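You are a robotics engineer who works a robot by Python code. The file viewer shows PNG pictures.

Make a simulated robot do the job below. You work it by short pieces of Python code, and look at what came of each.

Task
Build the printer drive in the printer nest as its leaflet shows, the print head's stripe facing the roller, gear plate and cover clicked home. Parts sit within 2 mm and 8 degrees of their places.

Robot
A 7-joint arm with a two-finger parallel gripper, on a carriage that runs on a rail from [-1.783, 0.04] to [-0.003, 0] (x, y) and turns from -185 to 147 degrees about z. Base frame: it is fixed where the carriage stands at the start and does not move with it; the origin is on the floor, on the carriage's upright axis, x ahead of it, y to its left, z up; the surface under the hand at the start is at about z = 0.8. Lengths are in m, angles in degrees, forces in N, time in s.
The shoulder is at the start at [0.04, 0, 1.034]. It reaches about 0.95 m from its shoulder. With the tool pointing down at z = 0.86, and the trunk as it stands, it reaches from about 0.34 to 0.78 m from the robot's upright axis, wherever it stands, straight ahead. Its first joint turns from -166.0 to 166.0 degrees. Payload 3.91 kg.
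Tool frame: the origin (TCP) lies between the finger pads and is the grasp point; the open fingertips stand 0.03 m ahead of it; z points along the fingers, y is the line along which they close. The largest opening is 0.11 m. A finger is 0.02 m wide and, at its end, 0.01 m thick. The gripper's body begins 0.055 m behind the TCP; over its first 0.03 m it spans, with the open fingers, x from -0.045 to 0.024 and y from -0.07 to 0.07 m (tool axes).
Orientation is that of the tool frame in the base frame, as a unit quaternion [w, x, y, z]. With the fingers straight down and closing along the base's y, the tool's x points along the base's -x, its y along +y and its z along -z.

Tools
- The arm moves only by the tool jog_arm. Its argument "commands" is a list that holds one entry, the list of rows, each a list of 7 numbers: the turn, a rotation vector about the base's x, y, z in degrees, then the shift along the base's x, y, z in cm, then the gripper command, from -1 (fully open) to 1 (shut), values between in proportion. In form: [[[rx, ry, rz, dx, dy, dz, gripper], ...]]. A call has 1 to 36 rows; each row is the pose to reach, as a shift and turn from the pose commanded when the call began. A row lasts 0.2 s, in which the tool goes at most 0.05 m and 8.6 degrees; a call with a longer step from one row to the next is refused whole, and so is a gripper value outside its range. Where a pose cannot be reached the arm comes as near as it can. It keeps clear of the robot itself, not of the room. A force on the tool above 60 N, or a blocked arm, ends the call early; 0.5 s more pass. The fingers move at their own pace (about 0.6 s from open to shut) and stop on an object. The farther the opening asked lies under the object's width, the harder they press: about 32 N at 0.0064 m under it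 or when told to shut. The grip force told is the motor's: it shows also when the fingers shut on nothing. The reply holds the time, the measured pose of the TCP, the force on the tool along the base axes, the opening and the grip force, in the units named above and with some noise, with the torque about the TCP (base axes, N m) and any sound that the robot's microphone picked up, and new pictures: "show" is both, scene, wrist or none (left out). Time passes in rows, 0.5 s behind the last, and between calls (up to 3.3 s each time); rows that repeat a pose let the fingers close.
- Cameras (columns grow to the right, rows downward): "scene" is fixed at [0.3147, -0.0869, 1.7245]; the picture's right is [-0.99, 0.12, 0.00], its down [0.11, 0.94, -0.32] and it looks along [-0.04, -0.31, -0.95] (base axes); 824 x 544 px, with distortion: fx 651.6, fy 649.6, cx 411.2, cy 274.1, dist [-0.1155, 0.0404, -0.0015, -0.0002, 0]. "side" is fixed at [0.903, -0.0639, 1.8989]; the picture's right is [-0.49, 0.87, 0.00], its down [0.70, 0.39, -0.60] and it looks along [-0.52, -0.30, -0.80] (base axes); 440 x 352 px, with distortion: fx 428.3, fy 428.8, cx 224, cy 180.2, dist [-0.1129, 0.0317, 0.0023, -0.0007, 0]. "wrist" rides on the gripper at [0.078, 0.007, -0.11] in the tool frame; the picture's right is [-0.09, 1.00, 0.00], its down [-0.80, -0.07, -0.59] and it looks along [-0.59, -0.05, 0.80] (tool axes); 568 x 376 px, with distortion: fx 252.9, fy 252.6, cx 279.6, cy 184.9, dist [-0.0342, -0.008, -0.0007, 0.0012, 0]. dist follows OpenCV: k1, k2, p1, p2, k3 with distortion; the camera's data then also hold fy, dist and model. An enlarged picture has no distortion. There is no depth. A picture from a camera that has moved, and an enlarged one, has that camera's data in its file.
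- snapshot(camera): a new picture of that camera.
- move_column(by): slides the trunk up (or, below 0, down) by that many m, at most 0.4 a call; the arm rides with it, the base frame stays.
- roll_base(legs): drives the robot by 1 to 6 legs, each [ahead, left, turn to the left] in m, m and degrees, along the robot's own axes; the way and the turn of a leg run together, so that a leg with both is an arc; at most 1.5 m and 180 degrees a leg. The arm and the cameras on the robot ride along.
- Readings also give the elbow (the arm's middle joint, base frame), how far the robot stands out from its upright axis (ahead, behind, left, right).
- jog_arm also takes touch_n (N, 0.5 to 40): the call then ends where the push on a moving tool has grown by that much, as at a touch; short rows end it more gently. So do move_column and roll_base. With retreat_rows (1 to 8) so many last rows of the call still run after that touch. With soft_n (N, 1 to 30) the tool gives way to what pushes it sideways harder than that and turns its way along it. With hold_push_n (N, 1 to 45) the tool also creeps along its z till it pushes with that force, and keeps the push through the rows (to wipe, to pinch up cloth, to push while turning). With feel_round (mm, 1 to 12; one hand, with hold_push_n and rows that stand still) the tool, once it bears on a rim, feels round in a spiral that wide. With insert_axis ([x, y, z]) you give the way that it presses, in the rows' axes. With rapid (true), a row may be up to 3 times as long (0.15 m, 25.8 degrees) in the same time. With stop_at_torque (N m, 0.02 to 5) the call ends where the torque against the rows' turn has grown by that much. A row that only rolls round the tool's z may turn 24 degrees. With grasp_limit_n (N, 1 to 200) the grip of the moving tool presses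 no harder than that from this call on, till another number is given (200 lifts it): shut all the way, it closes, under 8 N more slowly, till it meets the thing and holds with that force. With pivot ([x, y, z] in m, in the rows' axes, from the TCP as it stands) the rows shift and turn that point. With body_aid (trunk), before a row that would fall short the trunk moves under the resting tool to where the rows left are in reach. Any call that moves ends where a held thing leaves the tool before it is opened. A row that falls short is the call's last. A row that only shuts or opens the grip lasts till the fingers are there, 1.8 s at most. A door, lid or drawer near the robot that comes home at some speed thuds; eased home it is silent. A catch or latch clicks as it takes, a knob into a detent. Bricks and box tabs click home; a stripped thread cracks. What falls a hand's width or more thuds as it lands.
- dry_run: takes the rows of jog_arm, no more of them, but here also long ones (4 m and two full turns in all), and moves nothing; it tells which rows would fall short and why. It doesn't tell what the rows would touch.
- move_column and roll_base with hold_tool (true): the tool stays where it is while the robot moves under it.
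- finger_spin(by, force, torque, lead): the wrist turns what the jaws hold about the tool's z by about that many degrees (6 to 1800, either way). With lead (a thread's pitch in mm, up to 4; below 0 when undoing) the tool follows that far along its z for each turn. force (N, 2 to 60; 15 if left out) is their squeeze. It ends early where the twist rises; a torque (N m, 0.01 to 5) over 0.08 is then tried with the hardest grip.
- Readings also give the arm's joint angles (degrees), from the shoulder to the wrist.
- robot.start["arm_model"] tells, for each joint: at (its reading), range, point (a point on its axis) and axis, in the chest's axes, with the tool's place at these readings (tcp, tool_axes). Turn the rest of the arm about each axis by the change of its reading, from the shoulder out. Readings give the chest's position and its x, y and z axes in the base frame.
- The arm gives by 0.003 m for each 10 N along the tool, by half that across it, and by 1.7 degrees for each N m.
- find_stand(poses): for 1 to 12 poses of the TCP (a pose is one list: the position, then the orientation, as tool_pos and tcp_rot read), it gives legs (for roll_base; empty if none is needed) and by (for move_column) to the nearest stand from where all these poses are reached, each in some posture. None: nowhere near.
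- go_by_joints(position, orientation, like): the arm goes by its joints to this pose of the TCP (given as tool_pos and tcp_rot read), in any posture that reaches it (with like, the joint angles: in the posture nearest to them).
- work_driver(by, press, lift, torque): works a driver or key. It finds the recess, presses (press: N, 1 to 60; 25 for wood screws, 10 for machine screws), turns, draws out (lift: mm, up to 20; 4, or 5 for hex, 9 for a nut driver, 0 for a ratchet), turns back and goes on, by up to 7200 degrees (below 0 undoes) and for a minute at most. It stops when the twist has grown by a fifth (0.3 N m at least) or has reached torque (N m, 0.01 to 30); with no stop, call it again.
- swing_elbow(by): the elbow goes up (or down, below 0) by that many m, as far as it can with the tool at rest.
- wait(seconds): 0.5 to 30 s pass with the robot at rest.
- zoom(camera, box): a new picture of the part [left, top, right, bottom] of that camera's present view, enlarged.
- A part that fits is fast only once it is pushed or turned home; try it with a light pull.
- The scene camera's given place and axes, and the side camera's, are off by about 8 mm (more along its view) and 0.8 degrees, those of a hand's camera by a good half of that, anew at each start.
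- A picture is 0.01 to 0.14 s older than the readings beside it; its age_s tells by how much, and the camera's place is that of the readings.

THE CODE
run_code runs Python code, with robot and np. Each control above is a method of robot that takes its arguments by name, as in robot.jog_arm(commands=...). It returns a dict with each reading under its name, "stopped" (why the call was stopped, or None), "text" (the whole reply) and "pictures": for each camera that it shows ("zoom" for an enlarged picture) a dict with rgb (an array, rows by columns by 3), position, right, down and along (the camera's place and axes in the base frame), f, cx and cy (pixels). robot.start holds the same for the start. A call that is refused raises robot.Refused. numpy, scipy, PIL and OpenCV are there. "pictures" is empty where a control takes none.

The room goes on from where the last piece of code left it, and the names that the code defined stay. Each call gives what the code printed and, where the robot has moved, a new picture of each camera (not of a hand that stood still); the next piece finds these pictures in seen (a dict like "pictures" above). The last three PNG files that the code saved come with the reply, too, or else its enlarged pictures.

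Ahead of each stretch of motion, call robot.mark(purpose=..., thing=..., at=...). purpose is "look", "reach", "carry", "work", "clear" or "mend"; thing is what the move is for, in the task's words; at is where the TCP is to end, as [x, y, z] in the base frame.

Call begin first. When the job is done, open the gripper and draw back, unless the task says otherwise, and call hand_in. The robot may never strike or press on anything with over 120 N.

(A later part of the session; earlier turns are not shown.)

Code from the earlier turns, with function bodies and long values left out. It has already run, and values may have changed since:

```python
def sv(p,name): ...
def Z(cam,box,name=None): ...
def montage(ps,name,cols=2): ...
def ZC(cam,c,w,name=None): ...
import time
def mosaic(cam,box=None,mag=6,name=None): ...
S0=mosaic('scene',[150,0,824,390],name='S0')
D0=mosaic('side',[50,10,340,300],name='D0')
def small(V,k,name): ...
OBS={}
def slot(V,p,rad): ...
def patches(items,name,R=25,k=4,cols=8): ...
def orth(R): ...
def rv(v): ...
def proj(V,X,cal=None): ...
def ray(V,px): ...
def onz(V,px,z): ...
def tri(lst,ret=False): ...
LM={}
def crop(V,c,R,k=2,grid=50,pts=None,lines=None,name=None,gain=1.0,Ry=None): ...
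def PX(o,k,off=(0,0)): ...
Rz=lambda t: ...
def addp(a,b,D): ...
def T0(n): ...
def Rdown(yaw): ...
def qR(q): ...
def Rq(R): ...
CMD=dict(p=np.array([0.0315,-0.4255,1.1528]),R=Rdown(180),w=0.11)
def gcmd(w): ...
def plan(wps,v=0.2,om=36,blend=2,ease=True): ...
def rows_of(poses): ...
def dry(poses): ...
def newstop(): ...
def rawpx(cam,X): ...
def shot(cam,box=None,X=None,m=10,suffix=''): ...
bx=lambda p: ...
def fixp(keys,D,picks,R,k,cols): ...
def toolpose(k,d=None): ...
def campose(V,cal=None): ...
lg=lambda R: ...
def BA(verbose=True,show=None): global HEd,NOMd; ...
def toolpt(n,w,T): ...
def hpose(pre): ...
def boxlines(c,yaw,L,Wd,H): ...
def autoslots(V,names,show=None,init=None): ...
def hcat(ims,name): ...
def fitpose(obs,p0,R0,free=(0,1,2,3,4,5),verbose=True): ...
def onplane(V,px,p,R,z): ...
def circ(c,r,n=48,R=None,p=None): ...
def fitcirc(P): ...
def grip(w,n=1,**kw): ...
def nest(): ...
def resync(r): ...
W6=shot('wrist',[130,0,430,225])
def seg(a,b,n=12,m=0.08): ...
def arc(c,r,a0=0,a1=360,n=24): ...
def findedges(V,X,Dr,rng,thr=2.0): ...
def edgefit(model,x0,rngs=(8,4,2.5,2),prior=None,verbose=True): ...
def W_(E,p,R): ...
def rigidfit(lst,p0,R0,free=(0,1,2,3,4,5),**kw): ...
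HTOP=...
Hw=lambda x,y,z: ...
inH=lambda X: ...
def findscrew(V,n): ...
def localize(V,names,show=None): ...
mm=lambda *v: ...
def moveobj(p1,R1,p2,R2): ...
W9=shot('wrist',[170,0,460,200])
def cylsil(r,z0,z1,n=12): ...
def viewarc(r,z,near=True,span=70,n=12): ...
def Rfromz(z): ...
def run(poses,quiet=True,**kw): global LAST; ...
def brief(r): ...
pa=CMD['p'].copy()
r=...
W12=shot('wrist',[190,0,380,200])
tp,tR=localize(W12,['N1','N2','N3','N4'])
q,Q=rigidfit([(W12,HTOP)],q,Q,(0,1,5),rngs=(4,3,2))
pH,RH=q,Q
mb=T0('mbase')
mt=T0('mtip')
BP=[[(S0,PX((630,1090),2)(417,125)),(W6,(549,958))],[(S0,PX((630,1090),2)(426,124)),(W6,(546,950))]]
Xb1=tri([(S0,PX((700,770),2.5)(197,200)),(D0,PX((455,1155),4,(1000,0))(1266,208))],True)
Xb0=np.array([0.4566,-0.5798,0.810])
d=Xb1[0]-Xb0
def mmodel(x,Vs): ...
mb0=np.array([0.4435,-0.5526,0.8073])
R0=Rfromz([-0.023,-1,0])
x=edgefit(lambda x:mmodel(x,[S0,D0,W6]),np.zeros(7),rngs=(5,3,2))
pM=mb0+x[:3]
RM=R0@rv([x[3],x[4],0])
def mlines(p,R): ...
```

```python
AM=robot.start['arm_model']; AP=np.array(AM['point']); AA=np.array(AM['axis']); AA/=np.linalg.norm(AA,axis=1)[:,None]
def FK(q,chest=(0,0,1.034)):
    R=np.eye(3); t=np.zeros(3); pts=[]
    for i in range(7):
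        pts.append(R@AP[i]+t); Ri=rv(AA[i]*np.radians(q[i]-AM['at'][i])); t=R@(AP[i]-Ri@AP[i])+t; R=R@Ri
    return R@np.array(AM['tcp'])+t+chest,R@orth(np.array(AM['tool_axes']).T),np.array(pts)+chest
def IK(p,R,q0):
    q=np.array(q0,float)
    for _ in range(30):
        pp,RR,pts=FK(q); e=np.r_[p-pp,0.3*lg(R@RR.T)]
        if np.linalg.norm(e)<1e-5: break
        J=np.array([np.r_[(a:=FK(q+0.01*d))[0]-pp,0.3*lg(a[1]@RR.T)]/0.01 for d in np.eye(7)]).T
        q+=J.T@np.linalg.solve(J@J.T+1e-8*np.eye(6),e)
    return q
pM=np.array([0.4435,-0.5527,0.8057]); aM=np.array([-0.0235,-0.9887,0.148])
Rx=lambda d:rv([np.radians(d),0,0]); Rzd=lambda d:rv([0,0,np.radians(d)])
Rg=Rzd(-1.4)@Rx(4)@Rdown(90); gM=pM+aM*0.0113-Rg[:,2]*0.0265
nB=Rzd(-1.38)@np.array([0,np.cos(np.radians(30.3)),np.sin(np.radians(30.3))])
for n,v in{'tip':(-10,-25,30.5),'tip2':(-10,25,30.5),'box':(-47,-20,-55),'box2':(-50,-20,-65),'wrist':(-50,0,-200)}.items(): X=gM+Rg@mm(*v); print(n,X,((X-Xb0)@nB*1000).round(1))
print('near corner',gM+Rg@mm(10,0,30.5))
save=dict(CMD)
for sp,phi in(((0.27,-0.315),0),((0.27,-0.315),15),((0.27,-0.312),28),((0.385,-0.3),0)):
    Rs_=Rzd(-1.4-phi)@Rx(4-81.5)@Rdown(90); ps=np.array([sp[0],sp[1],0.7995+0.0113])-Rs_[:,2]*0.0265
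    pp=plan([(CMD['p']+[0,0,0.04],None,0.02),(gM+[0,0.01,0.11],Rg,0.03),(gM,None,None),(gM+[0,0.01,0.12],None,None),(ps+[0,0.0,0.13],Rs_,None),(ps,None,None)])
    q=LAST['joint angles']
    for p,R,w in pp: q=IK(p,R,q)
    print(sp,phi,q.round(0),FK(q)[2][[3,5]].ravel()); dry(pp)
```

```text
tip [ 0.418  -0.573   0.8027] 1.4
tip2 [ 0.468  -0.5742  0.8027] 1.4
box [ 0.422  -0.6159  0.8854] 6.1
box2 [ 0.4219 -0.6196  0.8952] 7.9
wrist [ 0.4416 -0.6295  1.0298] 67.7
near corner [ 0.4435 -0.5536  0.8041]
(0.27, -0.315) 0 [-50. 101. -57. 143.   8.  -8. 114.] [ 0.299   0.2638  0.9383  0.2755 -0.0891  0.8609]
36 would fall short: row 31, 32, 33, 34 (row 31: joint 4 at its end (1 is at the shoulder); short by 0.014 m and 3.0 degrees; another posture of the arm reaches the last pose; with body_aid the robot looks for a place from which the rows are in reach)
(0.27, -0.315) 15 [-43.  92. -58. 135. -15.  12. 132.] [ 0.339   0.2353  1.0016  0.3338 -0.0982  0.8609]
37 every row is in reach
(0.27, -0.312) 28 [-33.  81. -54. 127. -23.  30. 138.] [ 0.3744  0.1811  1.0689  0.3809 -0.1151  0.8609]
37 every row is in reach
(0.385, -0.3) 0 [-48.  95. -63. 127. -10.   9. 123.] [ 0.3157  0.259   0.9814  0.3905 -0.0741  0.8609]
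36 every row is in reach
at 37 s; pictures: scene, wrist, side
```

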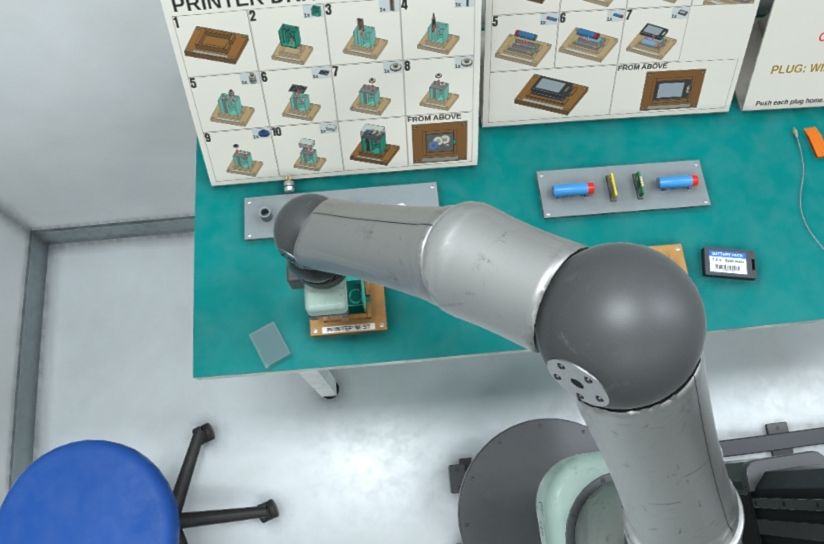

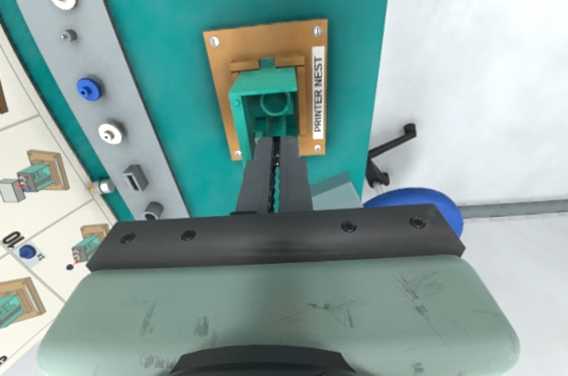

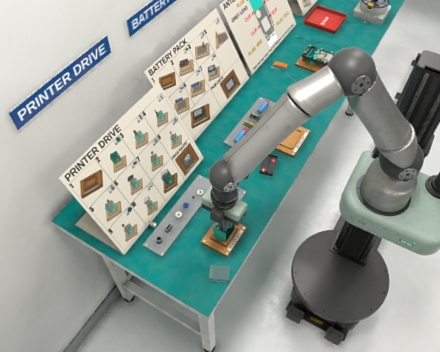

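```python
robot.mark(purpose='clear',thing='roller',at=(CMD['p']+[0,0,0.04]).tolist())
r=grip(0.013); brief(r)
robot.mark(purpose='reach',thing='motor',at=gM.tolist())
r=run(plan([(CMD['p']+[0,0,0.04],None,None,0.09),(gM+[0,0.012,0.085],Rg,0.03),(gM+[-0.0006,0.001,0.013],None,None,0.1)])); brief(r)
k=newstop(); W13=shot('wrist',[100,0,440,200]); S13=shot('scene',X=[[0.37,-0.36,0.84]]); D13=shot('side',X=[[0.37,-0.36,0.84]])
tp,tR=localize(W13,['T1','T4'])
def mlines(p,R): return [circ(mm(0,0,z),r/1000,R=R,p=p) for z,r in((0,6.5),(1,7.5),(17,7.5),(21,4),(24.5,4))]
hcat([crop(W13,proj(W13,pM+aM*0.012),330,1,lines=mlines(pM,Rfromz(aM))),crop(S13,proj(S13,pH-[0,0,.03]),140,2,Ry=165),crop(D13,proj(D13,pH-[0,0,.03]),85,3,Ry=110)],'a.png')
```

```text
t 38.0 cmd [ 380.9 -358.2  905.1] pos [0.3804, -0.3578, 0.9041] F [0.2, 0.0, -0.8] T [0.01, 0.02, 0.01] w 0.0125 gf 0.2 {'mean force': [0.09, -0.4, 0.31]}
t 42.7 cmd [ 442.6 -564.7  846.8] pos [0.4427, -0.5642, 0.8469] F [0.9, -0.1, 0.1] T [0.03, 0.01, 0.03] w 0.0306 gf 0.0 {}
loc 13 {'T1': 0.1, 'T4': 0.1} p [ 442.89 -565.03  845.05] -cmd [ 0.3  -0.31 -1.76] [-0.02 -0.05  0.3 ] -rd [ 0.19 -0.83 -1.85]
at 43 s; pictures: scene, wrist, side, a.png
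```

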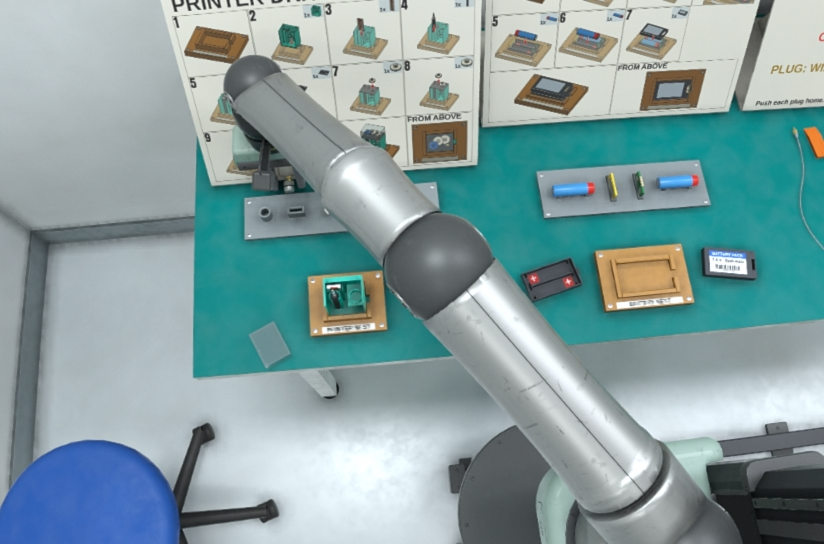

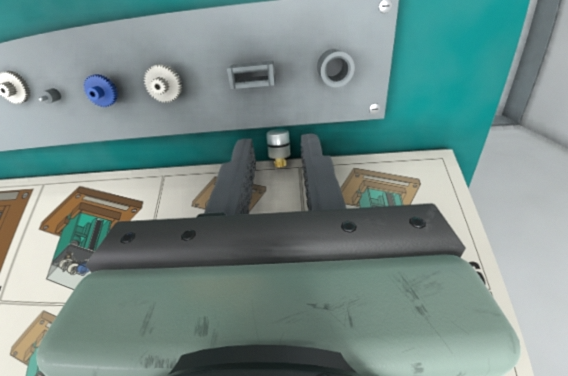

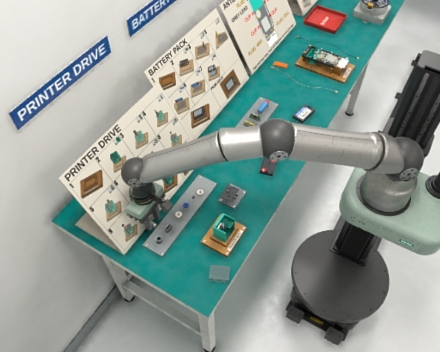

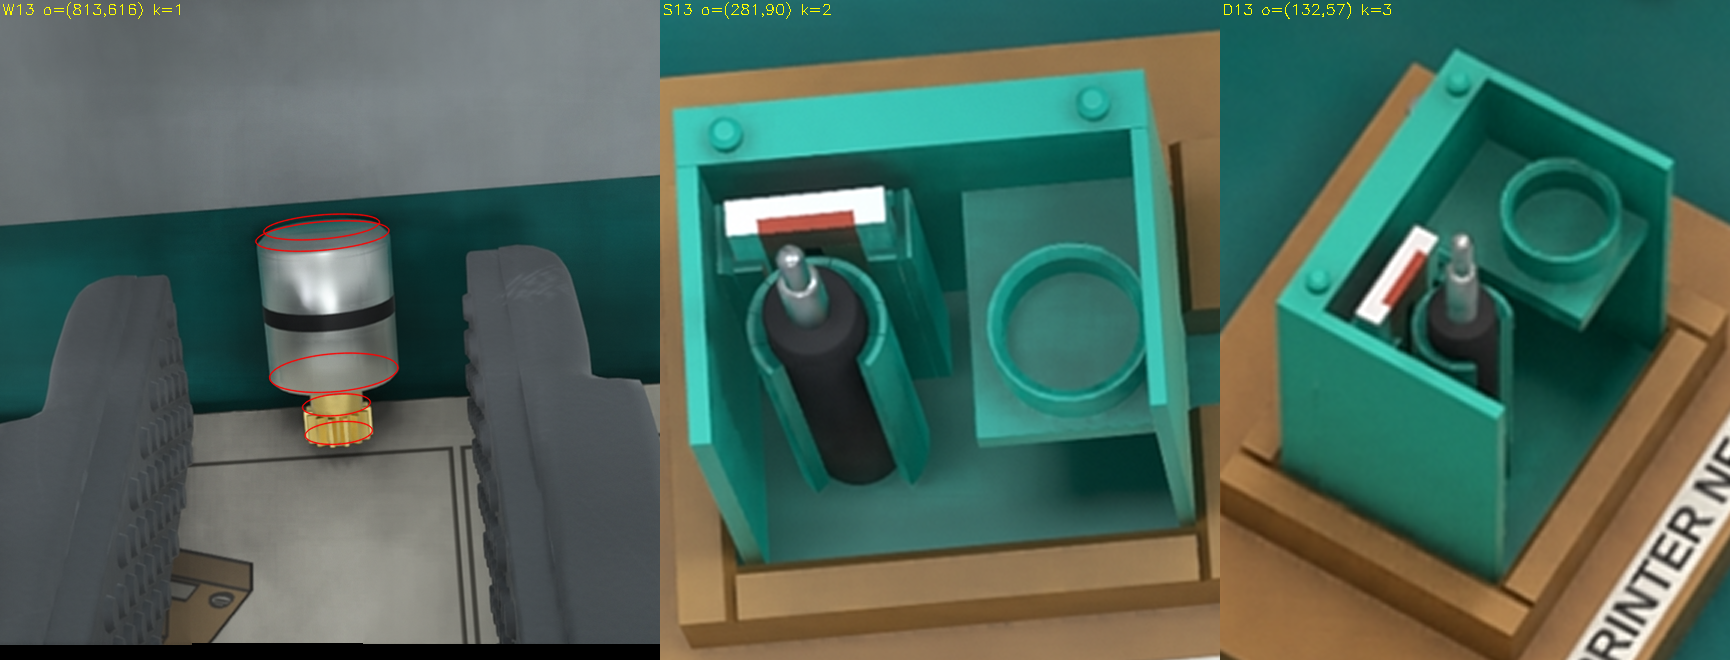

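```python
def bore(V,X,r=1.75,rngs=(8,4,2)):
    E=W_(arc((0,0,0),r,n=24),np.array(X),np.eye(3))
    def model(x):
        return [(V,W_(arc((0,0,0),r+x[2]*1000,n=24),np.array(X)+[x[0],x[1],0],np.eye(3)))]
    x=edgefit(model,np.zeros(3),rngs=rngs,verbose=False); print('bore',(x*1000).round(2)); return proj(V,np.array(X)+[x[0],x[1],0])
OBS['W13','gA']=bore(W13,LM['gA'])
a=PX((813,616),1); OBS['W13','lf1']=a(461,447.5); OBS['W13','lf2']=a(451,448.3)
OBS['S0','lf1']=BP[0][0][1];OBS['W6','lf1']=np.array(BP[0][1][1],float);OBS['S0','lf2']=BP[1][0][1];OBS['W6','lf2']=np.array(BP[1][1][1],float)
t0=time.time(); BA(show=3); print(time.time()-t0); tp,tR=toolpose(13)
def mmodel(x,Vs):
    p=mb0+x[:3]; R=R0@rv([x[3],x[4],0]); rb=7.5; out=[]
    for V in Vs:
        out+= [(V,cylsil(rb,2,16)(V,p,R)),(V,viewarc(rb+.05,8.05,True,60)(V,p,R)),(V,viewarc(rb+.05,9.95,True,60)(V,p,R))]
    return out
mb0=pM.copy(); R0=Rfromz(aM)
x=edgefit(lambda x:mmodel(x,[S0,D0,W6,W13]),np.zeros(5),rngs=(4,3,2))
pM=mb0+x[:3]; RM=R0@rv([x[3],x[4],0]); aM=RM[:,2]; print(pM,aM,LM['lf1'],LM['lf2'])
print('in tool',(pM-tp)@tR*1000,aM@tR)
Xb0=(LM['lf1']+LM['lf2'])/2; gM=pM+aM*0.0115-Rg[:,2]*0.0265
for n,v in{'tip':(-10,-25,30.5),'tip2':(-10,25,30.5),'box':(-47,-20,-55)}.items(): X=gM+Rg@mm(*v); print(n,X,((X-Xb0)@nB*1000).round(1))
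pH,RH=rigidfit([(S13,HTOP),(D13,HTOP)],pH,RH,(0,1,2,5),rngs=(4,3,2))
a=PX((281,90),2,(660,0)); b=PX((132,57),3,(1220,0)); print('roller tip',inH(tri([(S13,a(790,255)),(D13,b(1462,240))])),'shoulder',inH(tri([(S13,a(797,282)),(D13,b(1462,273))])))
```

```text
bore [ 0.35 -0.42 -0.03]
scene [  4.1195 -15.1561   5.0385] [-0.4682  0.2232 -0.1241]
side [ -2.3317  -1.6429 -10.6508] [-0.411   0.1431 -0.3953]
HE [  80.8797    9.5049 -117.7808] [-0.1526 -0.309  -0.3499] sd [0.1694 0.0606 1.055 ] {'sx': np.float64(23.44), 'sy1': np.float64(25.11), 'sy2': np.float64(45.77), 'sz': np.float64(-63.53), 'fx': np.float64(5.51), 'fy': np.float64(16.42), 'fz': np.float64(-48.18), 'ca': np.float64(9.62), 'cl': np.float64(30.46), 'cy': np.float64(0.79)}
{'S0': 0.3, 'D0': 0.3, 'W0': 0.7, 'W1': 0.2, 'W2': 0.2, 'W4': 0.6, 'W4b': 0.6, 'W3': 0.2, 'W5': 0.1, 'W6': 0.1, 'S6': 0.3, 'D6': 0.1, 'W7': 0.1, 'W8': 0.3, 'W9': 0.0, 'W10': 0.2, 'W11': 0.1, 'W12': 0.1, 'W13': 0.1, 'W0cM+': 0.9, 'W0cM-': 1.6, 'W0cP+': 0.9, 'W0cP-': 1.2, 'W2cM+': 1.3, 'W2cM-': 1.0, 'W2cP+': 1.3}
N1 [ 0.416  -0.4025  0.8125] sd [0.2168 0.2125 1.061 ] N size 0.09584 0.07589 0.28569
11 -rd [-0.16  0.57 -0.43] [ 0.01 -0.03 -0.08] -cmd [-0.45  0.13 -0.33] [ 0.1  -0.15  0.06] -cam [ 0.86 -0.39  1.04] [-0.03 -0.03  0.01]
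12 -rd [ 0.03 -0.22  1.16] [-0.05 -0.02 -0.09] -cmd [-0.37  0.04 -0.14] [ 0.04 -0.14  0.05] -cam [ 1.17 -0.54 -0.77] [-0.04  0.04  0.03]
13 -rd [ 0.03 -0.42 -1.26] [-0.07  0.05 -0.15] -cmd [ 0.15  0.1  -1.17] [-0.02 -0.08  0.19] -cam [ 0.61  0.12 -0.72] [-0.01  0.06 -0.05]
9.00229024887085
edgefit n 192 med 0.25 in<1px 0.98
[ 0.4435 -0.5525  0.8059] [-0.0243 -0.9886  0.1489] [ 0.4571 -0.5795  0.8109] [ 0.4559 -0.5798  0.8104]
in tool [ 9.3117  0.4149 40.4503] [-0.9761 -0.0032 -0.2172]
tip [ 0.418 -0.573  0.803] 1.0
tip2 [ 0.4679 -0.5742  0.803 ] 1.0
box [ 0.4219 -0.616   0.8857] 5.8
edgefit n 168 med 0.24 in<1px 1.0
  pose [ 368.6074 -363.8253  873.3175] rpy [ 0.    0.   -1.35]
roller tip [12.6093  4.8681 19.7483] shoulder [12.8787  5.1516 10.4463]
at 43 s; pictures: none, as the robot has not moved
```

```python
p1=CMD['p']+tR@mm(-1.6,0.4,11.7)
r=run(plan([(p1,None,0.024,0.022)],blend=1),touch_n=4); brief(r)
if not r['stopped']:
    r=grip(0,grasp_limit_n=20); brief(r)
k=newstop(); W14=shot('wrist',[190,40,440,200]); tp,tR=localize(W14,['T1'])
print('in tool',(pM-tp)@tR*1000,aM@tR)
crop(W14,proj(W14,pM+aM*0.012),200,2,lines=mlines(pM,RM),name='a.png');
```

```text
t 44.0 cmd [ 443.  -565.5  835. ] pos [0.4429, -0.5653, 0.8344] F [0.7, 0.9, -0.4] T [-0.02, 0.01, 0.01] w 0.0236 gf 0.0 {}
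t 44.9 cmd [ 443.  -565.5  835. ] pos [0.4429, -0.5649, 0.8341] F [0.3, -0.2, -0.1] T [0.01, -0.01, -0.01] w 0.0138 gf 19.3 {'mean force': [0.08, 0.19, 0.23]}
loc 14 {'T1': 0.0} p [ 442.95 -565.45  834.29] -cmd [-0.04  0.06 -0.73] [-0.02 -0.02 -0.12] -rd [ 0.05 -0.55  0.19]
in tool [10.9266  0.1621 29.1865] [-0.9761  0.0021 -0.2172]
at 45 s; pictures: scene, wrist, side, a.png
```

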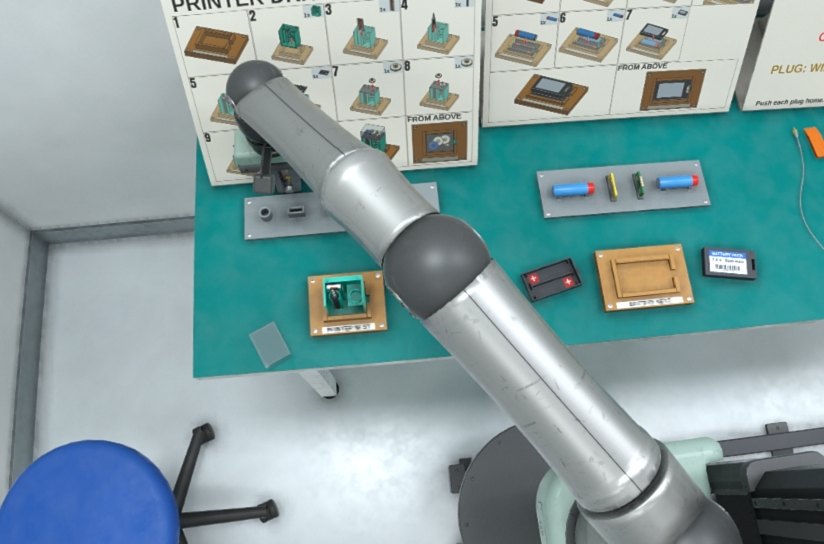

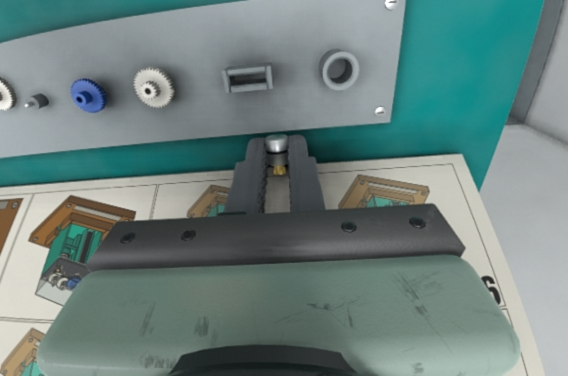

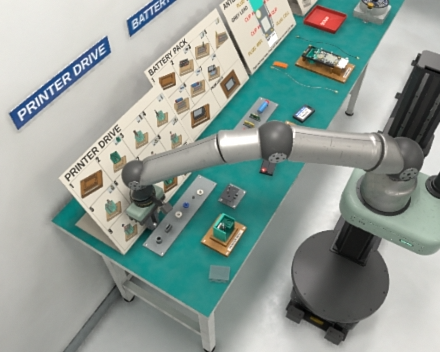

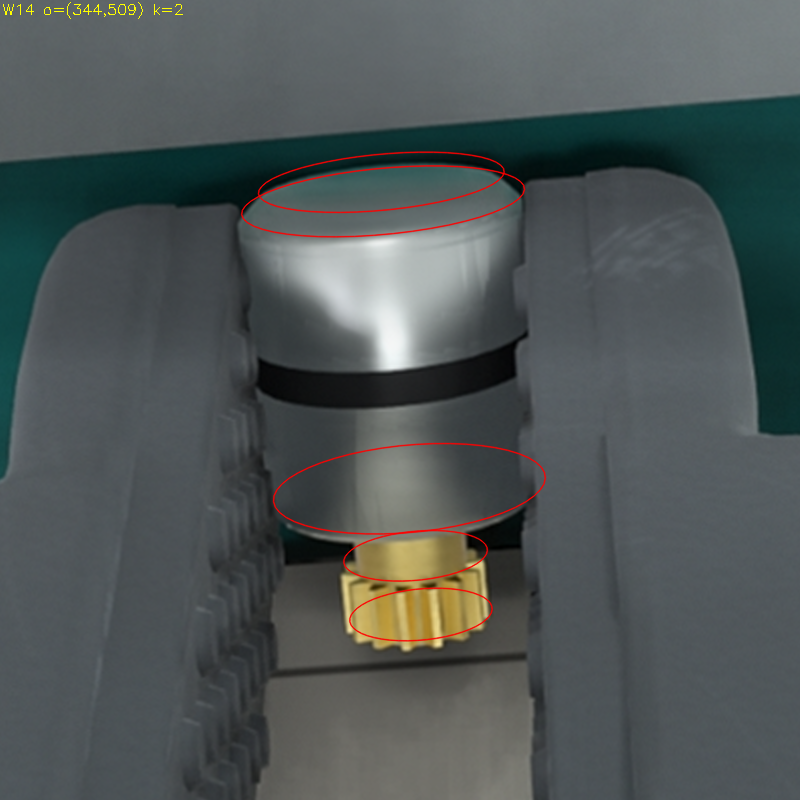

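```python
def boxpts(x,y,z,s=8):
    g=[np.linspace(a,b,max(2,int((b-a)/s)+1)) for a,b in(x,y,z)]; return np.array(np.meshgrid(*g)).reshape(3,-1).T/1000
def toolcloud(w):
    h=w*500
    return {'fing':np.vstack([boxpts((-10,10),(h,h+10),(12,30.5)),boxpts((-10,10),(-h-10,-h),(12,30.5)),boxpts((-11,11),(h,h+16),(-55,12)),boxpts((-11,11),(-h-16,-h),(-55,12))]),'body':np.vstack([boxpts((-24,24),(-58,58),(-100,-55)),boxpts((-48,-24),(-20,20),(-100,-55))]),
      'cam':np.vstack([boxpts((65,112),(-10,30),(-155,-105)),boxpts((20,90),(0,18),(-135,-90))]),'wrist':np.vstack([circ(mm(0,0,z),r,16) for z,r in((-105,.038),(-130,.04),(-170,.045),(-205,.055))])}
OBST={'table':((-2,-0.9,0.76),(0.58,-0.264,0.7995)),'housing':((0.340,-0.386,0.8),(0.397,-0.342,0.895)),'nest':((0.313,-0.41,0.8),(0.425,-0.317,0.812)),'plate':((0.205,-0.442,0.8),(0.263,-0.395,0.832)),'cover':((0.453,-0.346,0.8),(0.513,-0.278,0.821)),'holders':((0.325,-0.526,0.8),(0.49,-0.503,0.825))}
def clear(pp,w=None):
    out={}
    for i,(p,R,ww) in enumerate(pp):
        for n,C in toolcloud(ww if w is None else w).items():
            X=p+C@R.T; ds={o:np.linalg.norm(np.maximum(0,np.maximum(np.array(lo)-X,X-np.array(hi))),axis=1).min() for o,(lo,hi) in OBST.items()}
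            ds['board']=((X-Xb0)@nB).min()
            for o,d in ds.items():
                if d<out.get((n,o),(0.025,))[0]: out[n,o]=(round(float(d),4),i)
    print(out)
mbT=mm(10.5,0,29.1); aT=np.array([-0.9761,0,-0.2172]); aT/=np.linalg.norm(aT)
Rs_=Rzd(-1.4-24)@Rx(-90+np.degrees(np.arcsin(0.2172)))@Rdown(90); print(Rs_@aT)
SP=np.array([0.272,-0.318,0.7993]); ps=SP-Rs_@mbT
pp=plan([(CMD['p']+[0,0.002,0.02],None,None,0.06),(CMD['p']+[-0.01,0.025,0.085],None,None,0.15),(ps+[0,0,0.085],Rs_,None),(ps+[0,0,0.008],None,None,0.1)],om=32)
clear(pp,0.014); dry(pp)
q=LAST['joint angles']
for i,(p,R,w) in enumerate(pp):
    q=IK(p,R,q)
    if i%3==0: print(i,q.round(0),FK(q)[2][3])
```

```text
[0. 0. 1.]
{('fing', 'table'): (0.0073, 0), ('fing', 'board'): (0.0034, 0), ('body', 'board'): (0.0072, 0), ('fing', 'holders'): (0.0232, 2), ('fing', 'housing'): (0.0, 14), ('body', 'housing'): (0.0247, 14), ('fing', 'nest'): (0.0137, 23), ('body', 'table'): (0.0129, 23)}
24 every row is in reach
0 [52. 66. -9. 49. 11. 69. 32.] [ 0.2603 -0.2876  1.1547]
3 [51. 59. -9. 54. 11. 71. 32.] [ 0.2538 -0.2721  1.1955]
6 [ 43.  45. -15.  78.   6.  55.  38.] [ 0.2503 -0.2074  1.2761]
9 [ 23.  37. -30. 101.  -7.  34.  58.] [ 0.269  -0.1183  1.3158]
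12 [ -5.  44. -54. 118. -19.  21.  85.] [ 0.3201 -0.0043  1.2935]
15 [-27.  62. -68. 129. -17.  17. 103.] [0.3619 0.1243 1.1977]
18 [-40.  80. -69. 133. -11.  22. 115.] [0.352  0.2137 1.0872]
21 [-39.  87. -62. 131.  -7.  23. 120.] [0.3556 0.215  1.038 ]
at 45 s; pictures: scene, wrist, side
```

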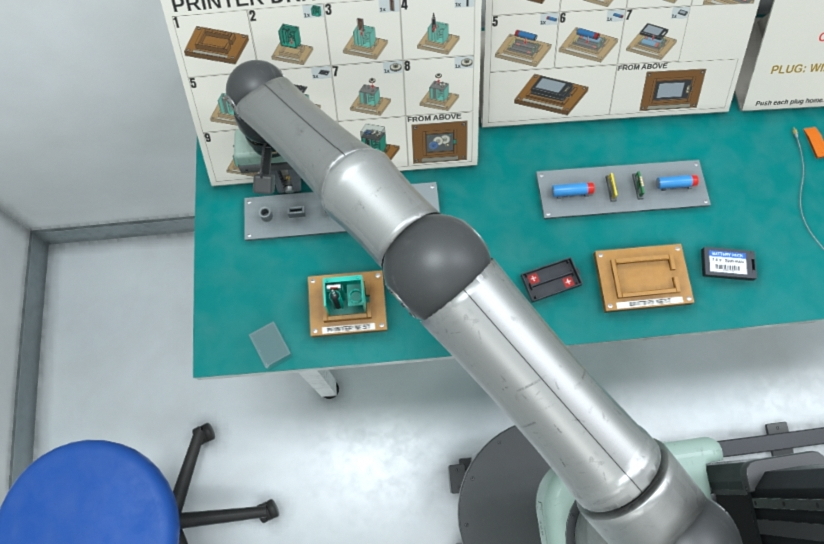

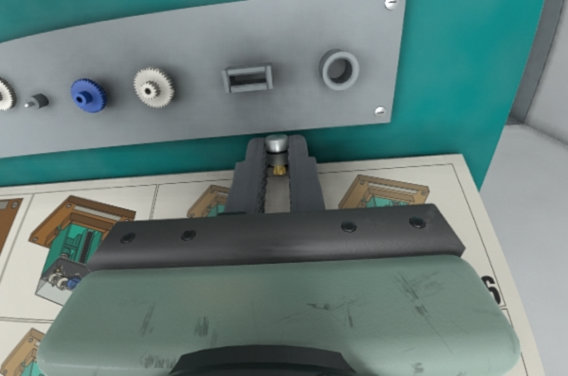

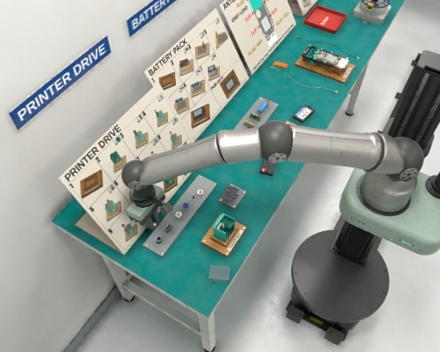

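```python
def Rmid(A,B,t): return rv(t*lg(B@A.T))@A
pp=plan([(CMD['p']+[0,0.002,0.02],None,None,0.06),(CMD['p']+[-0.012,0.025,0.085],None,None,0.15),([0.30,-0.385,0.945],Rmid(CMD['R'],Rs_,0.68),None),(ps+[0,0,0.08],Rs_,None),(ps+[0,0,0.012],None,None,0.09)],om=30)
clear(pp,0.014); dry(pp)
```

```text
{('fing', 'table'): (0.0075, 0), ('fing', 'board'): (0.0035, 0), ('body', 'board'): (0.0074, 0), ('fing', 'holders'): (0.0235, 2), ('fing', 'nest'): (0.0139, 23), ('body', 'table'): (0.0169, 23)}
24 every row is in reach
at 45 s; pictures: scene, wrist, side
```

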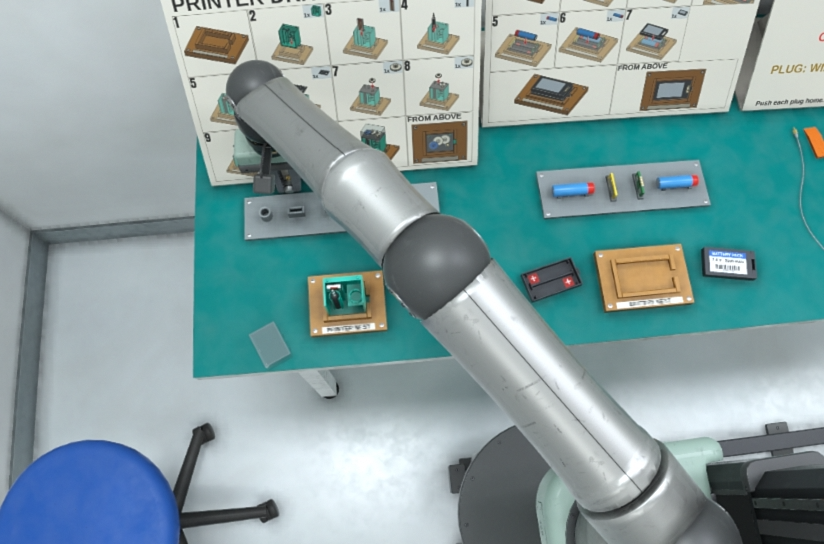

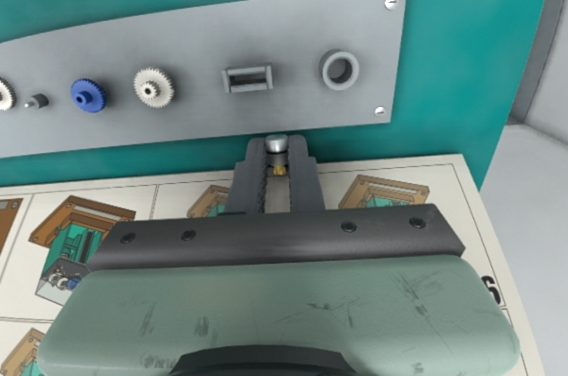

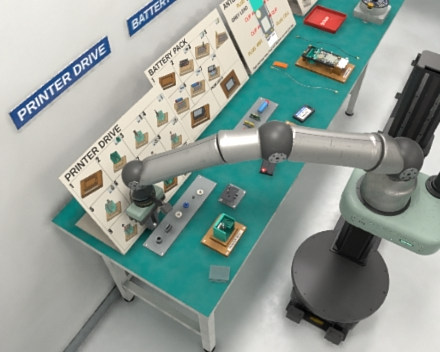

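```python
robot.mark(purpose='carry',thing='motor',at=ps.tolist())
r=run(pp,quiet=False)
k=newstop(); S15=shot('scene',X=[SP,SP+[0.05,0.1,0.05]]); D15=shot('side',X=[SP,SP+[0.08,0.15,0.0]])
tp,tR=toolpose(k); L=mlines(tp+tR@mbT,Rfromz(tR@aT))
hcat([crop(S15,proj(S15,SP+[0,0,.02]),130,2.5,lines=L),crop(D15,proj(D15,SP+[0,0,.02]),65,5,lines=L)],'a.png')
```

```text
time: 50.2
tool_pos: [0.2823, -0.2929, 0.8262]
tcp_rot: [0.334, 0.661, 0.417, -0.528]
wrist_force: [0.3, -0.1, -0.5]
torque: [-0.01, 0.0, 0.0]
width: 0.0139
gripper_force: 19.0
joint angles: [-38.3, 86.9, -59.7, 129.7, -10.2, 23.2, 125.1]
elbow: [0.3579, 0.2107, 1.035]
joints allow a turn about the tool's z of: [110.0, -350.0]
trunk travel left (down, up): [-0.478, 0.112]
robot x, y, heading: [0.0022, 0.0041, -0.0]
stands out: [0.447, 1.995, 0.29, 0.329]
chest position: [0.0001, -0.0003, 1.0333]
chest axes: [[1.0, 0.0, 0.0], [0.0, 1.0, 0.0], [0.0, 0.0, 1.0]]
at 50 s; pictures: scene, wrist, side, a.png
```

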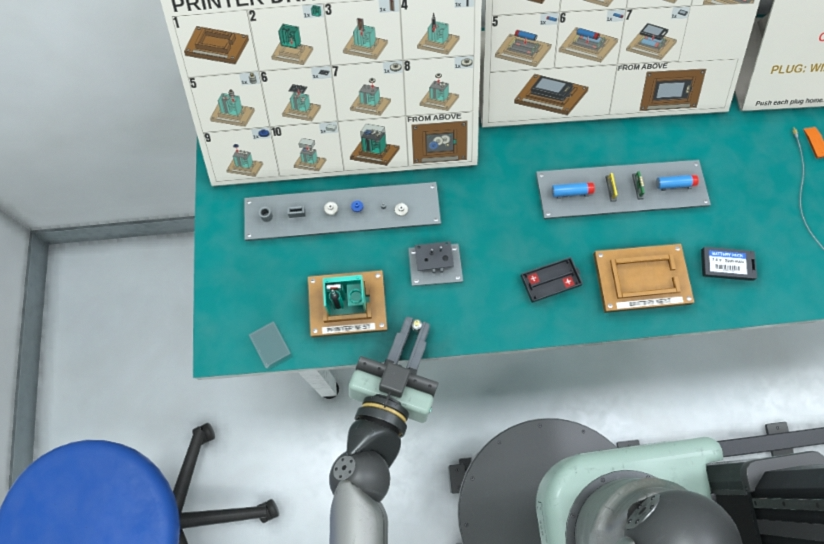

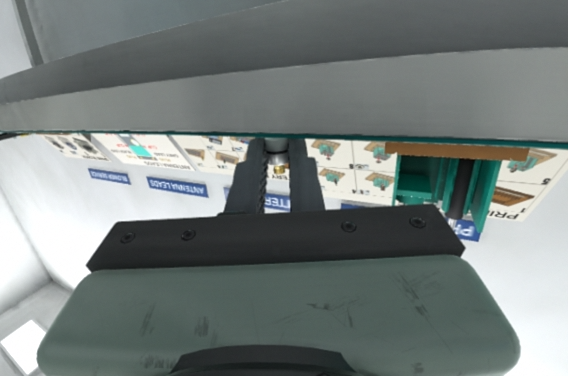

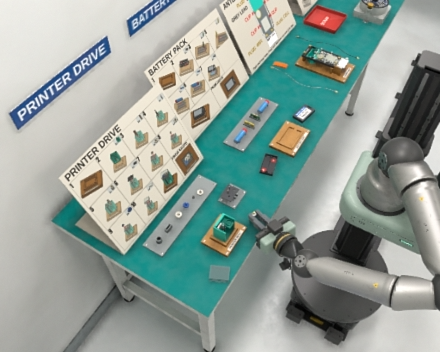

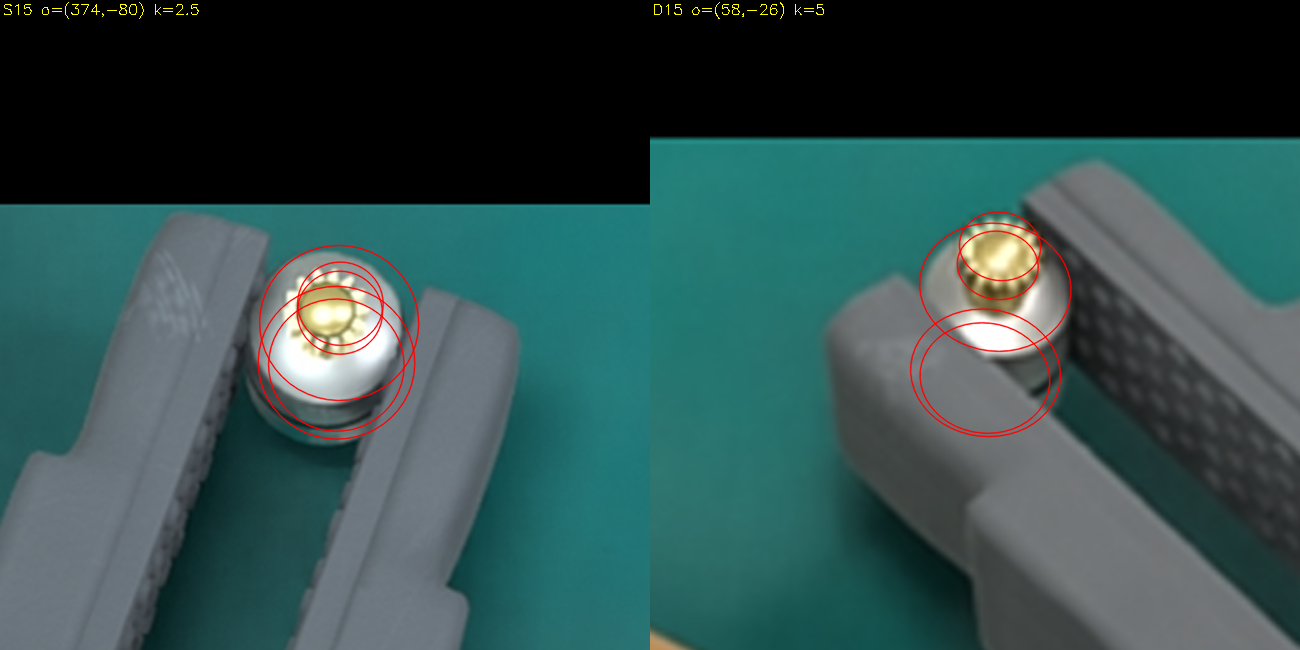

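```python
p1=CMD['p'].copy()
r=run(plan([(p1-[0,0,0.008],None,None,0.025),(p1-[0,0,0.0135],None,None,0.008)],blend=1),touch_n=3); brief(r)
k=newstop(); S16=shot('scene',X=[SP]); D16=shot('side',X=[SP])
hcat([crop(S16,proj(S16,SP+[0,0,.015]),100,2.5),crop(D16,proj(D16,SP+[0,0,.015]),50,5)],'a.png')
```

```text
STOPPED stopped in row 7: the force on the tool changed by as much as was asked; the commanded pose now lies on the row's line, as far along as the tool got
t 52.0 cmd [ 283.2 -294.4  816.5] pos [0.2823, -0.2951, 0.8165] F [0.2, -0.3, 0.3] T [0.02, 0.0, 0.02] w 0.0139 gf 18.9 {}
at 52 s; pictures: scene, wrist, side, a.png
```

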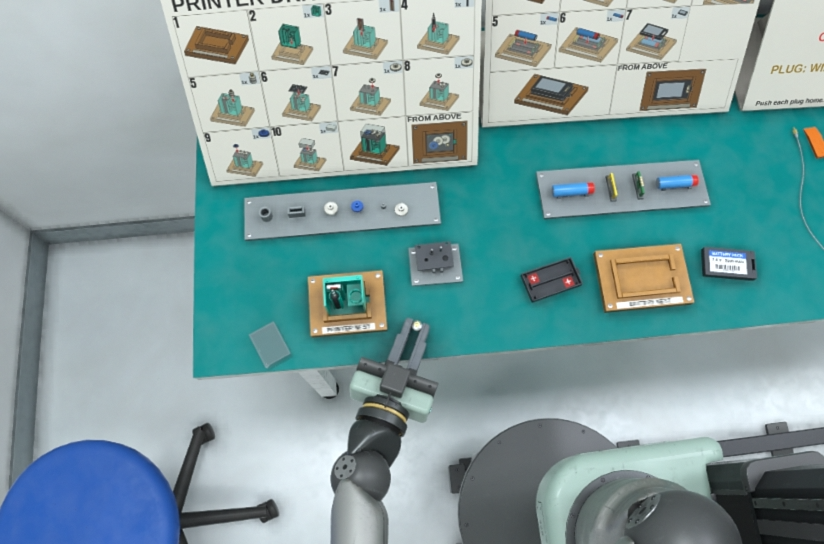

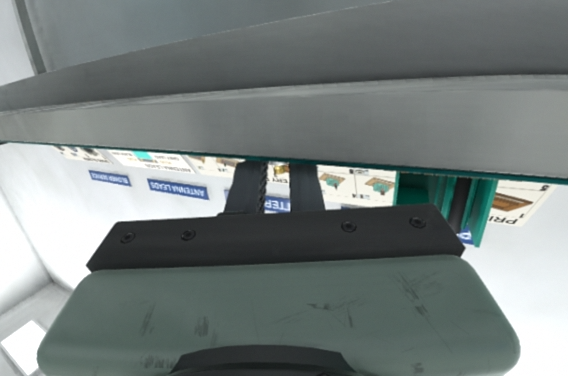

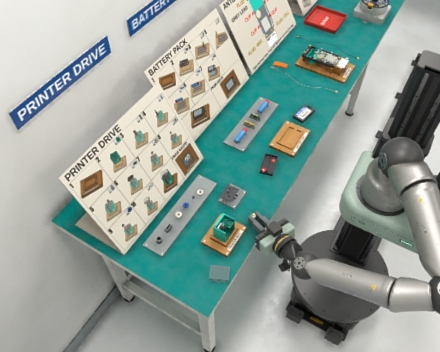

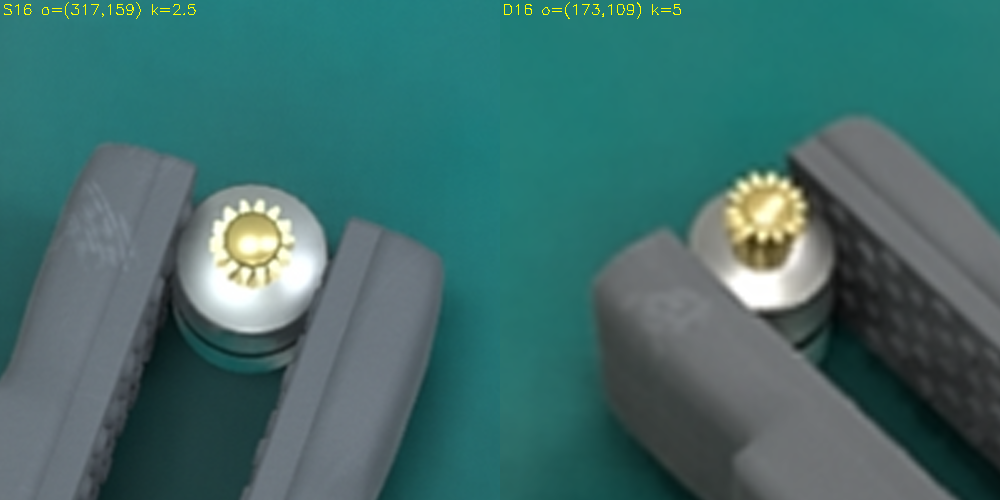

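```python
mtop=tri([(S16,PX((317,159),2.5)(252.5,238)),(D16,PX((173,109),5,(500,0))(766.5,207))]); print(mtop)
R1=CMD['R'].copy(); R2=Rdown(88.6); tip0=CMD['p']+R1[:,2]*0.03
tipH=mtop+[0,0,0.005]
wps=[]
for t,tip in((0.12,tip0+[0,0,0.018]),(0.35,tip0+[0,0.002,0.032]),(0.68,mtop+[0,0,0.02]),(1,mtop+[0,0,0.011])):
    R=Rmid(R1,R2,t); wps.append((tip-R[:,2]*0.03,R,0.028))
wps.append((tipH+[0,0,0.0305],R2,0.022,0.04))
w0=CMD['w']; CMD['w']=0.028; pp=plan(wps,om=30); CMD['w']=w0
clear(pp); res=robot.dry_run(commands=[rows_of(pp)])['text']; print(res)
if res.startswith('every') and abs(mtop[2]-0.824)<0.002:
    robot.mark(purpose='clear',thing='motor',at=wps[1][0].tolist())
    r=grip(0.028); brief(r)
    robot.mark(purpose='reach',thing='motor',at=(mtop+[0,0,0.025]).tolist())
    r=run(pp,quiet=False)
    k=newstop(); W17=shot('wrist',[190,40,480,200]); tp,tR=localize(W17,['N2','N3','G3','G4'])
    crop(W17,proj(W17,mtop),200,2,lines=mlines(mtop-[0,0,0.0245],np.eye(3)),name='a.png');
```

```text
[ 0.272  -0.3168  0.8239]
{('fing', 'table'): (0.0032, 0), ('fing', 'nest'): (0.0069, 0), ('body', 'table'): (0.0099, 0), ('body', 'housing'): (0.0221, 16)}
every row is in reach
t 52.5 cmd [ 283.2 -294.4  816.5] pos [0.2823, -0.2951, 0.8165] F [-0.6, 0.3, 0.4] T [0.03, 0.01, -0.05] w 0.0286 gf 0.1 {'mean force': [0.21, 0.34, 0.36]}
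time: 56.3
tool_pos: [0.2722, -0.3167, 0.8596]
tcp_rot: [0.0, 0.717, 0.697, 0.001]
wrist_force: [0.6, 0.1, 0.0]
torque: [0.0, 0.0, 0.01]
width: 0.0217
gripper_force: 0.1
joint angles: [53.0, 24.2, -0.9, 127.7, 1.2, 28.2, 36.6]
elbow: [0.1525, -0.1519, 1.3651]
joints allow a turn about the tool's z of: [190.0, -270.0]
trunk travel left (down, up): [-0.478, 0.112]
robot x, y, heading: [0.0022, 0.0041, -0.0]
stands out: [0.33, 1.995, 0.229, 0.377]
chest position: [0.0001, -0.0003, 1.0333]
chest axes: [[1.0, 0.0, 0.0], [0.0, 1.0, 0.0], [0.0, 0.0, 1.0]]
loc 17 {'N3': 0.0} p [ 272.46 -316.27  859.43] -cmd [0.41 0.56 0.02] [ 0.05 -0.04 -0.1 ] -rd [ 0.26  0.43 -0.17]
at 56 s; pictures: scene, wrist, side, a.png
```

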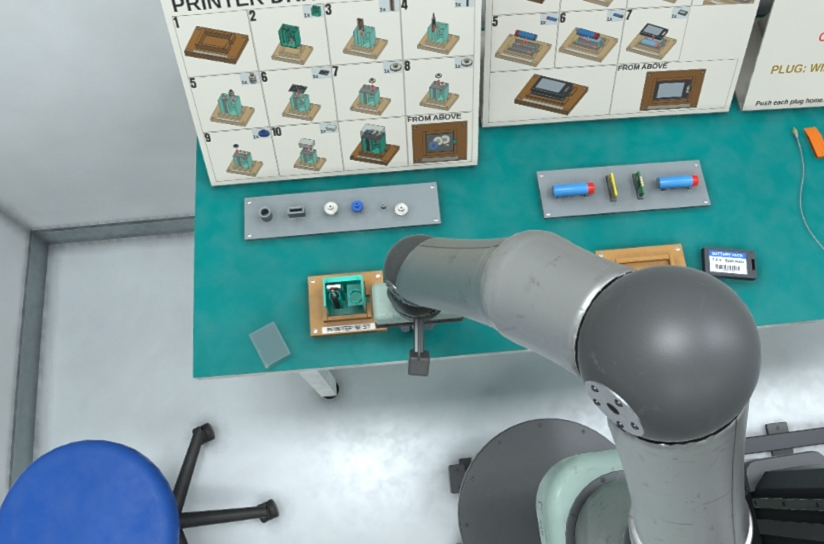

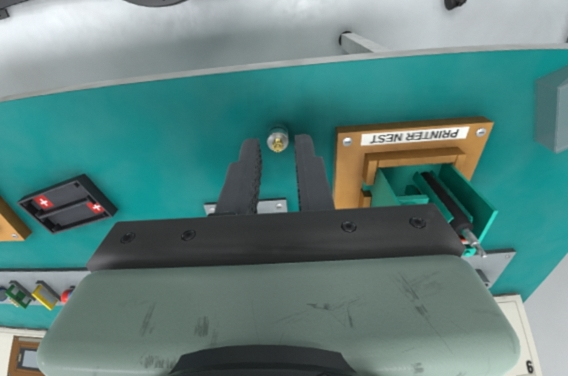

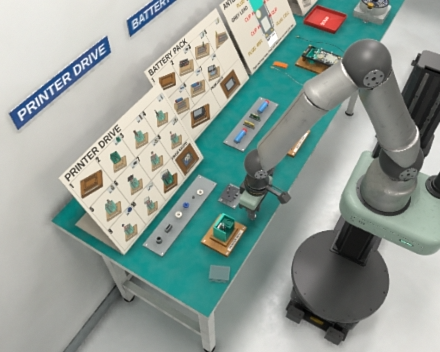

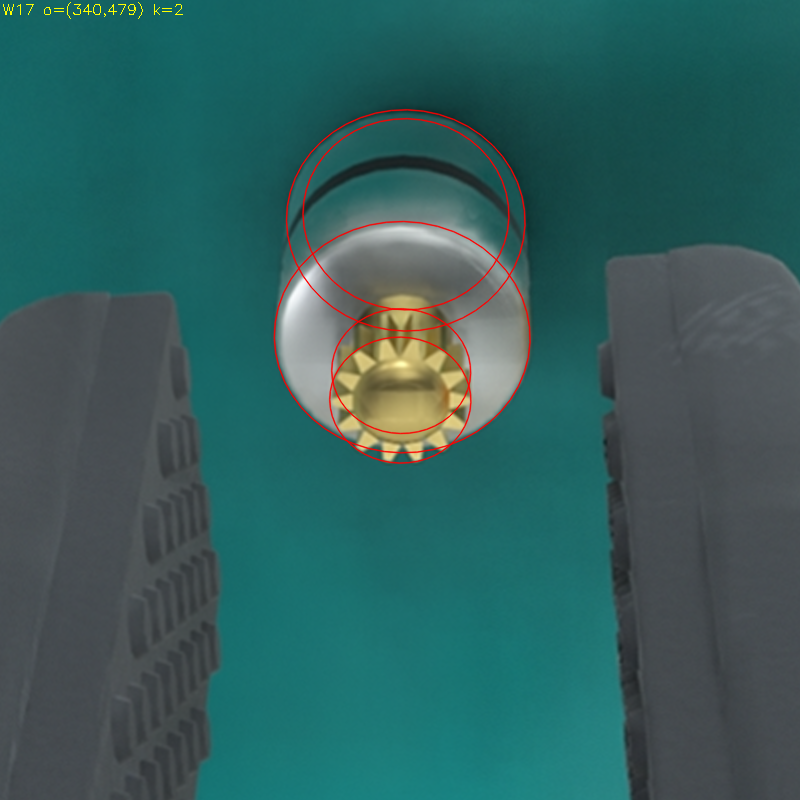

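```python
d=(mtop-tp)@tR; print(d*1000)
p1=CMD['p']+tR@(d-mm(0,0,25.3))
r=run(plan([(p1,None,0.017,0.04)],blend=1)); brief(r)
r=grip(0,grasp_limit_n=15); brief(r)
if 0.005<r['width']<0.009:
    tgt=Hw(-16.2,5.9,0)+[0.0003,0.0002,0]
    robot.mark(purpose='carry',thing='motor',at=(tgt+[0,0,0.032]).tolist())
    r=run(plan([(p1+[0,0,0.02],None,None,0.08),([p1[0]+0.01,p1[1]-0.005,0.94],None,None,0.17),([tgt[0],tgt[1],0.94],None,None,0.15),([tgt[0],tgt[1],0.926],None,None,0.05)])); brief(r)
    k=newstop(); W18=shot('wrist',[190,40,400,200]); D18=shot('side',X=[[0.37,-0.36,0.84],[0.36,-0.36,0.9]]); S18=shot('scene',X=[[0.37,-0.36,0.86]])
    tp,tR=localize(W18,['N1','N2','N3','N4'])
    L=mlines(tp+tR@mm(0,0,49.8),np.eye(3))
    hcat([crop(W18,proj(W18,tgt+[0,0,.005]),200,1.6,lines=L),crop(D18,proj(D18,tgt+[0,0,.005]),50,5,Ry=64,lines=L),crop(S18,proj(S18,tgt+[0,0,.005]),100,2.5,Ry=128,lines=L)],'a.png')
```

```text
[-0.5969 -0.4185 35.5187]
t 57.2 cmd [ 271.6 -317.4  849.2] pos [0.2725, -0.3169, 0.8483] F [-0.7, 0.1, -0.4] T [0.03, 0.02, 0.0] w 0.0169 gf 0.1 {}
t 57.9 cmd [ 271.6 -317.4  849.2] pos [0.2726, -0.3169, 0.8483] F [-0.5, -0.1, -0.2] T [0.0, 0.0, 0.0] w 0.0048 gf 15.1 {'mean force': [0.26, -0.06, -0.05]}
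at 58 s; pictures: scene, wrist, side
```

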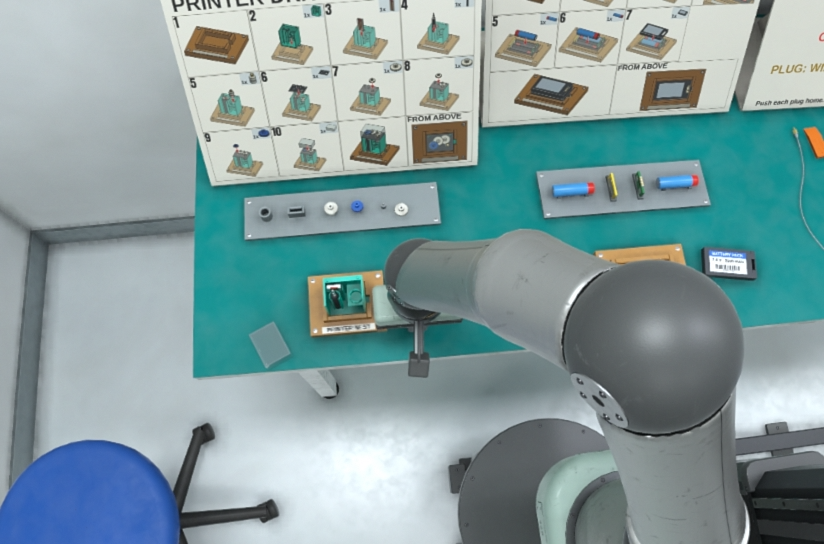

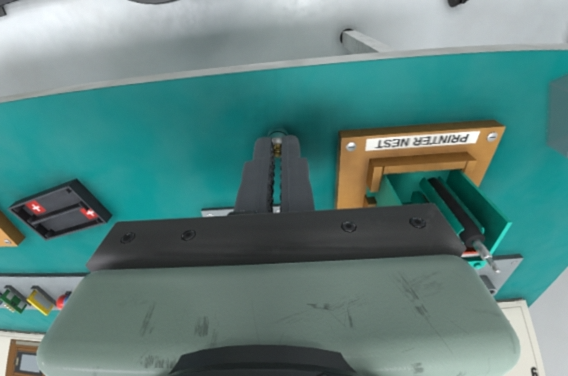

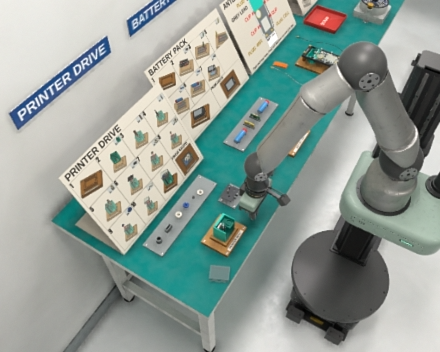

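```python
k=newstop(); W18=shot('wrist',[190,40,520,200]); tp,tR=localize(W18,['N3','N4'])
print((mtop-tp)@tR*1000)
crop(W18,proj(W18,mtop),160,2.5,lines=mlines(mtop-[0,0,0.0245],np.eye(3)),name='a.png');
```

```text
loc 18 {'N3': 0.0, 'N4': 0.0} p [ 271.99 -317.7   848.87] -cmd [ 0.37 -0.3  -0.33] [-0.13 -0.08 -0.08] -rd [-0.61 -0.8   0.57]
[ 0.9355 -0.003  24.9479]
at 58 s; pictures: a.png
```

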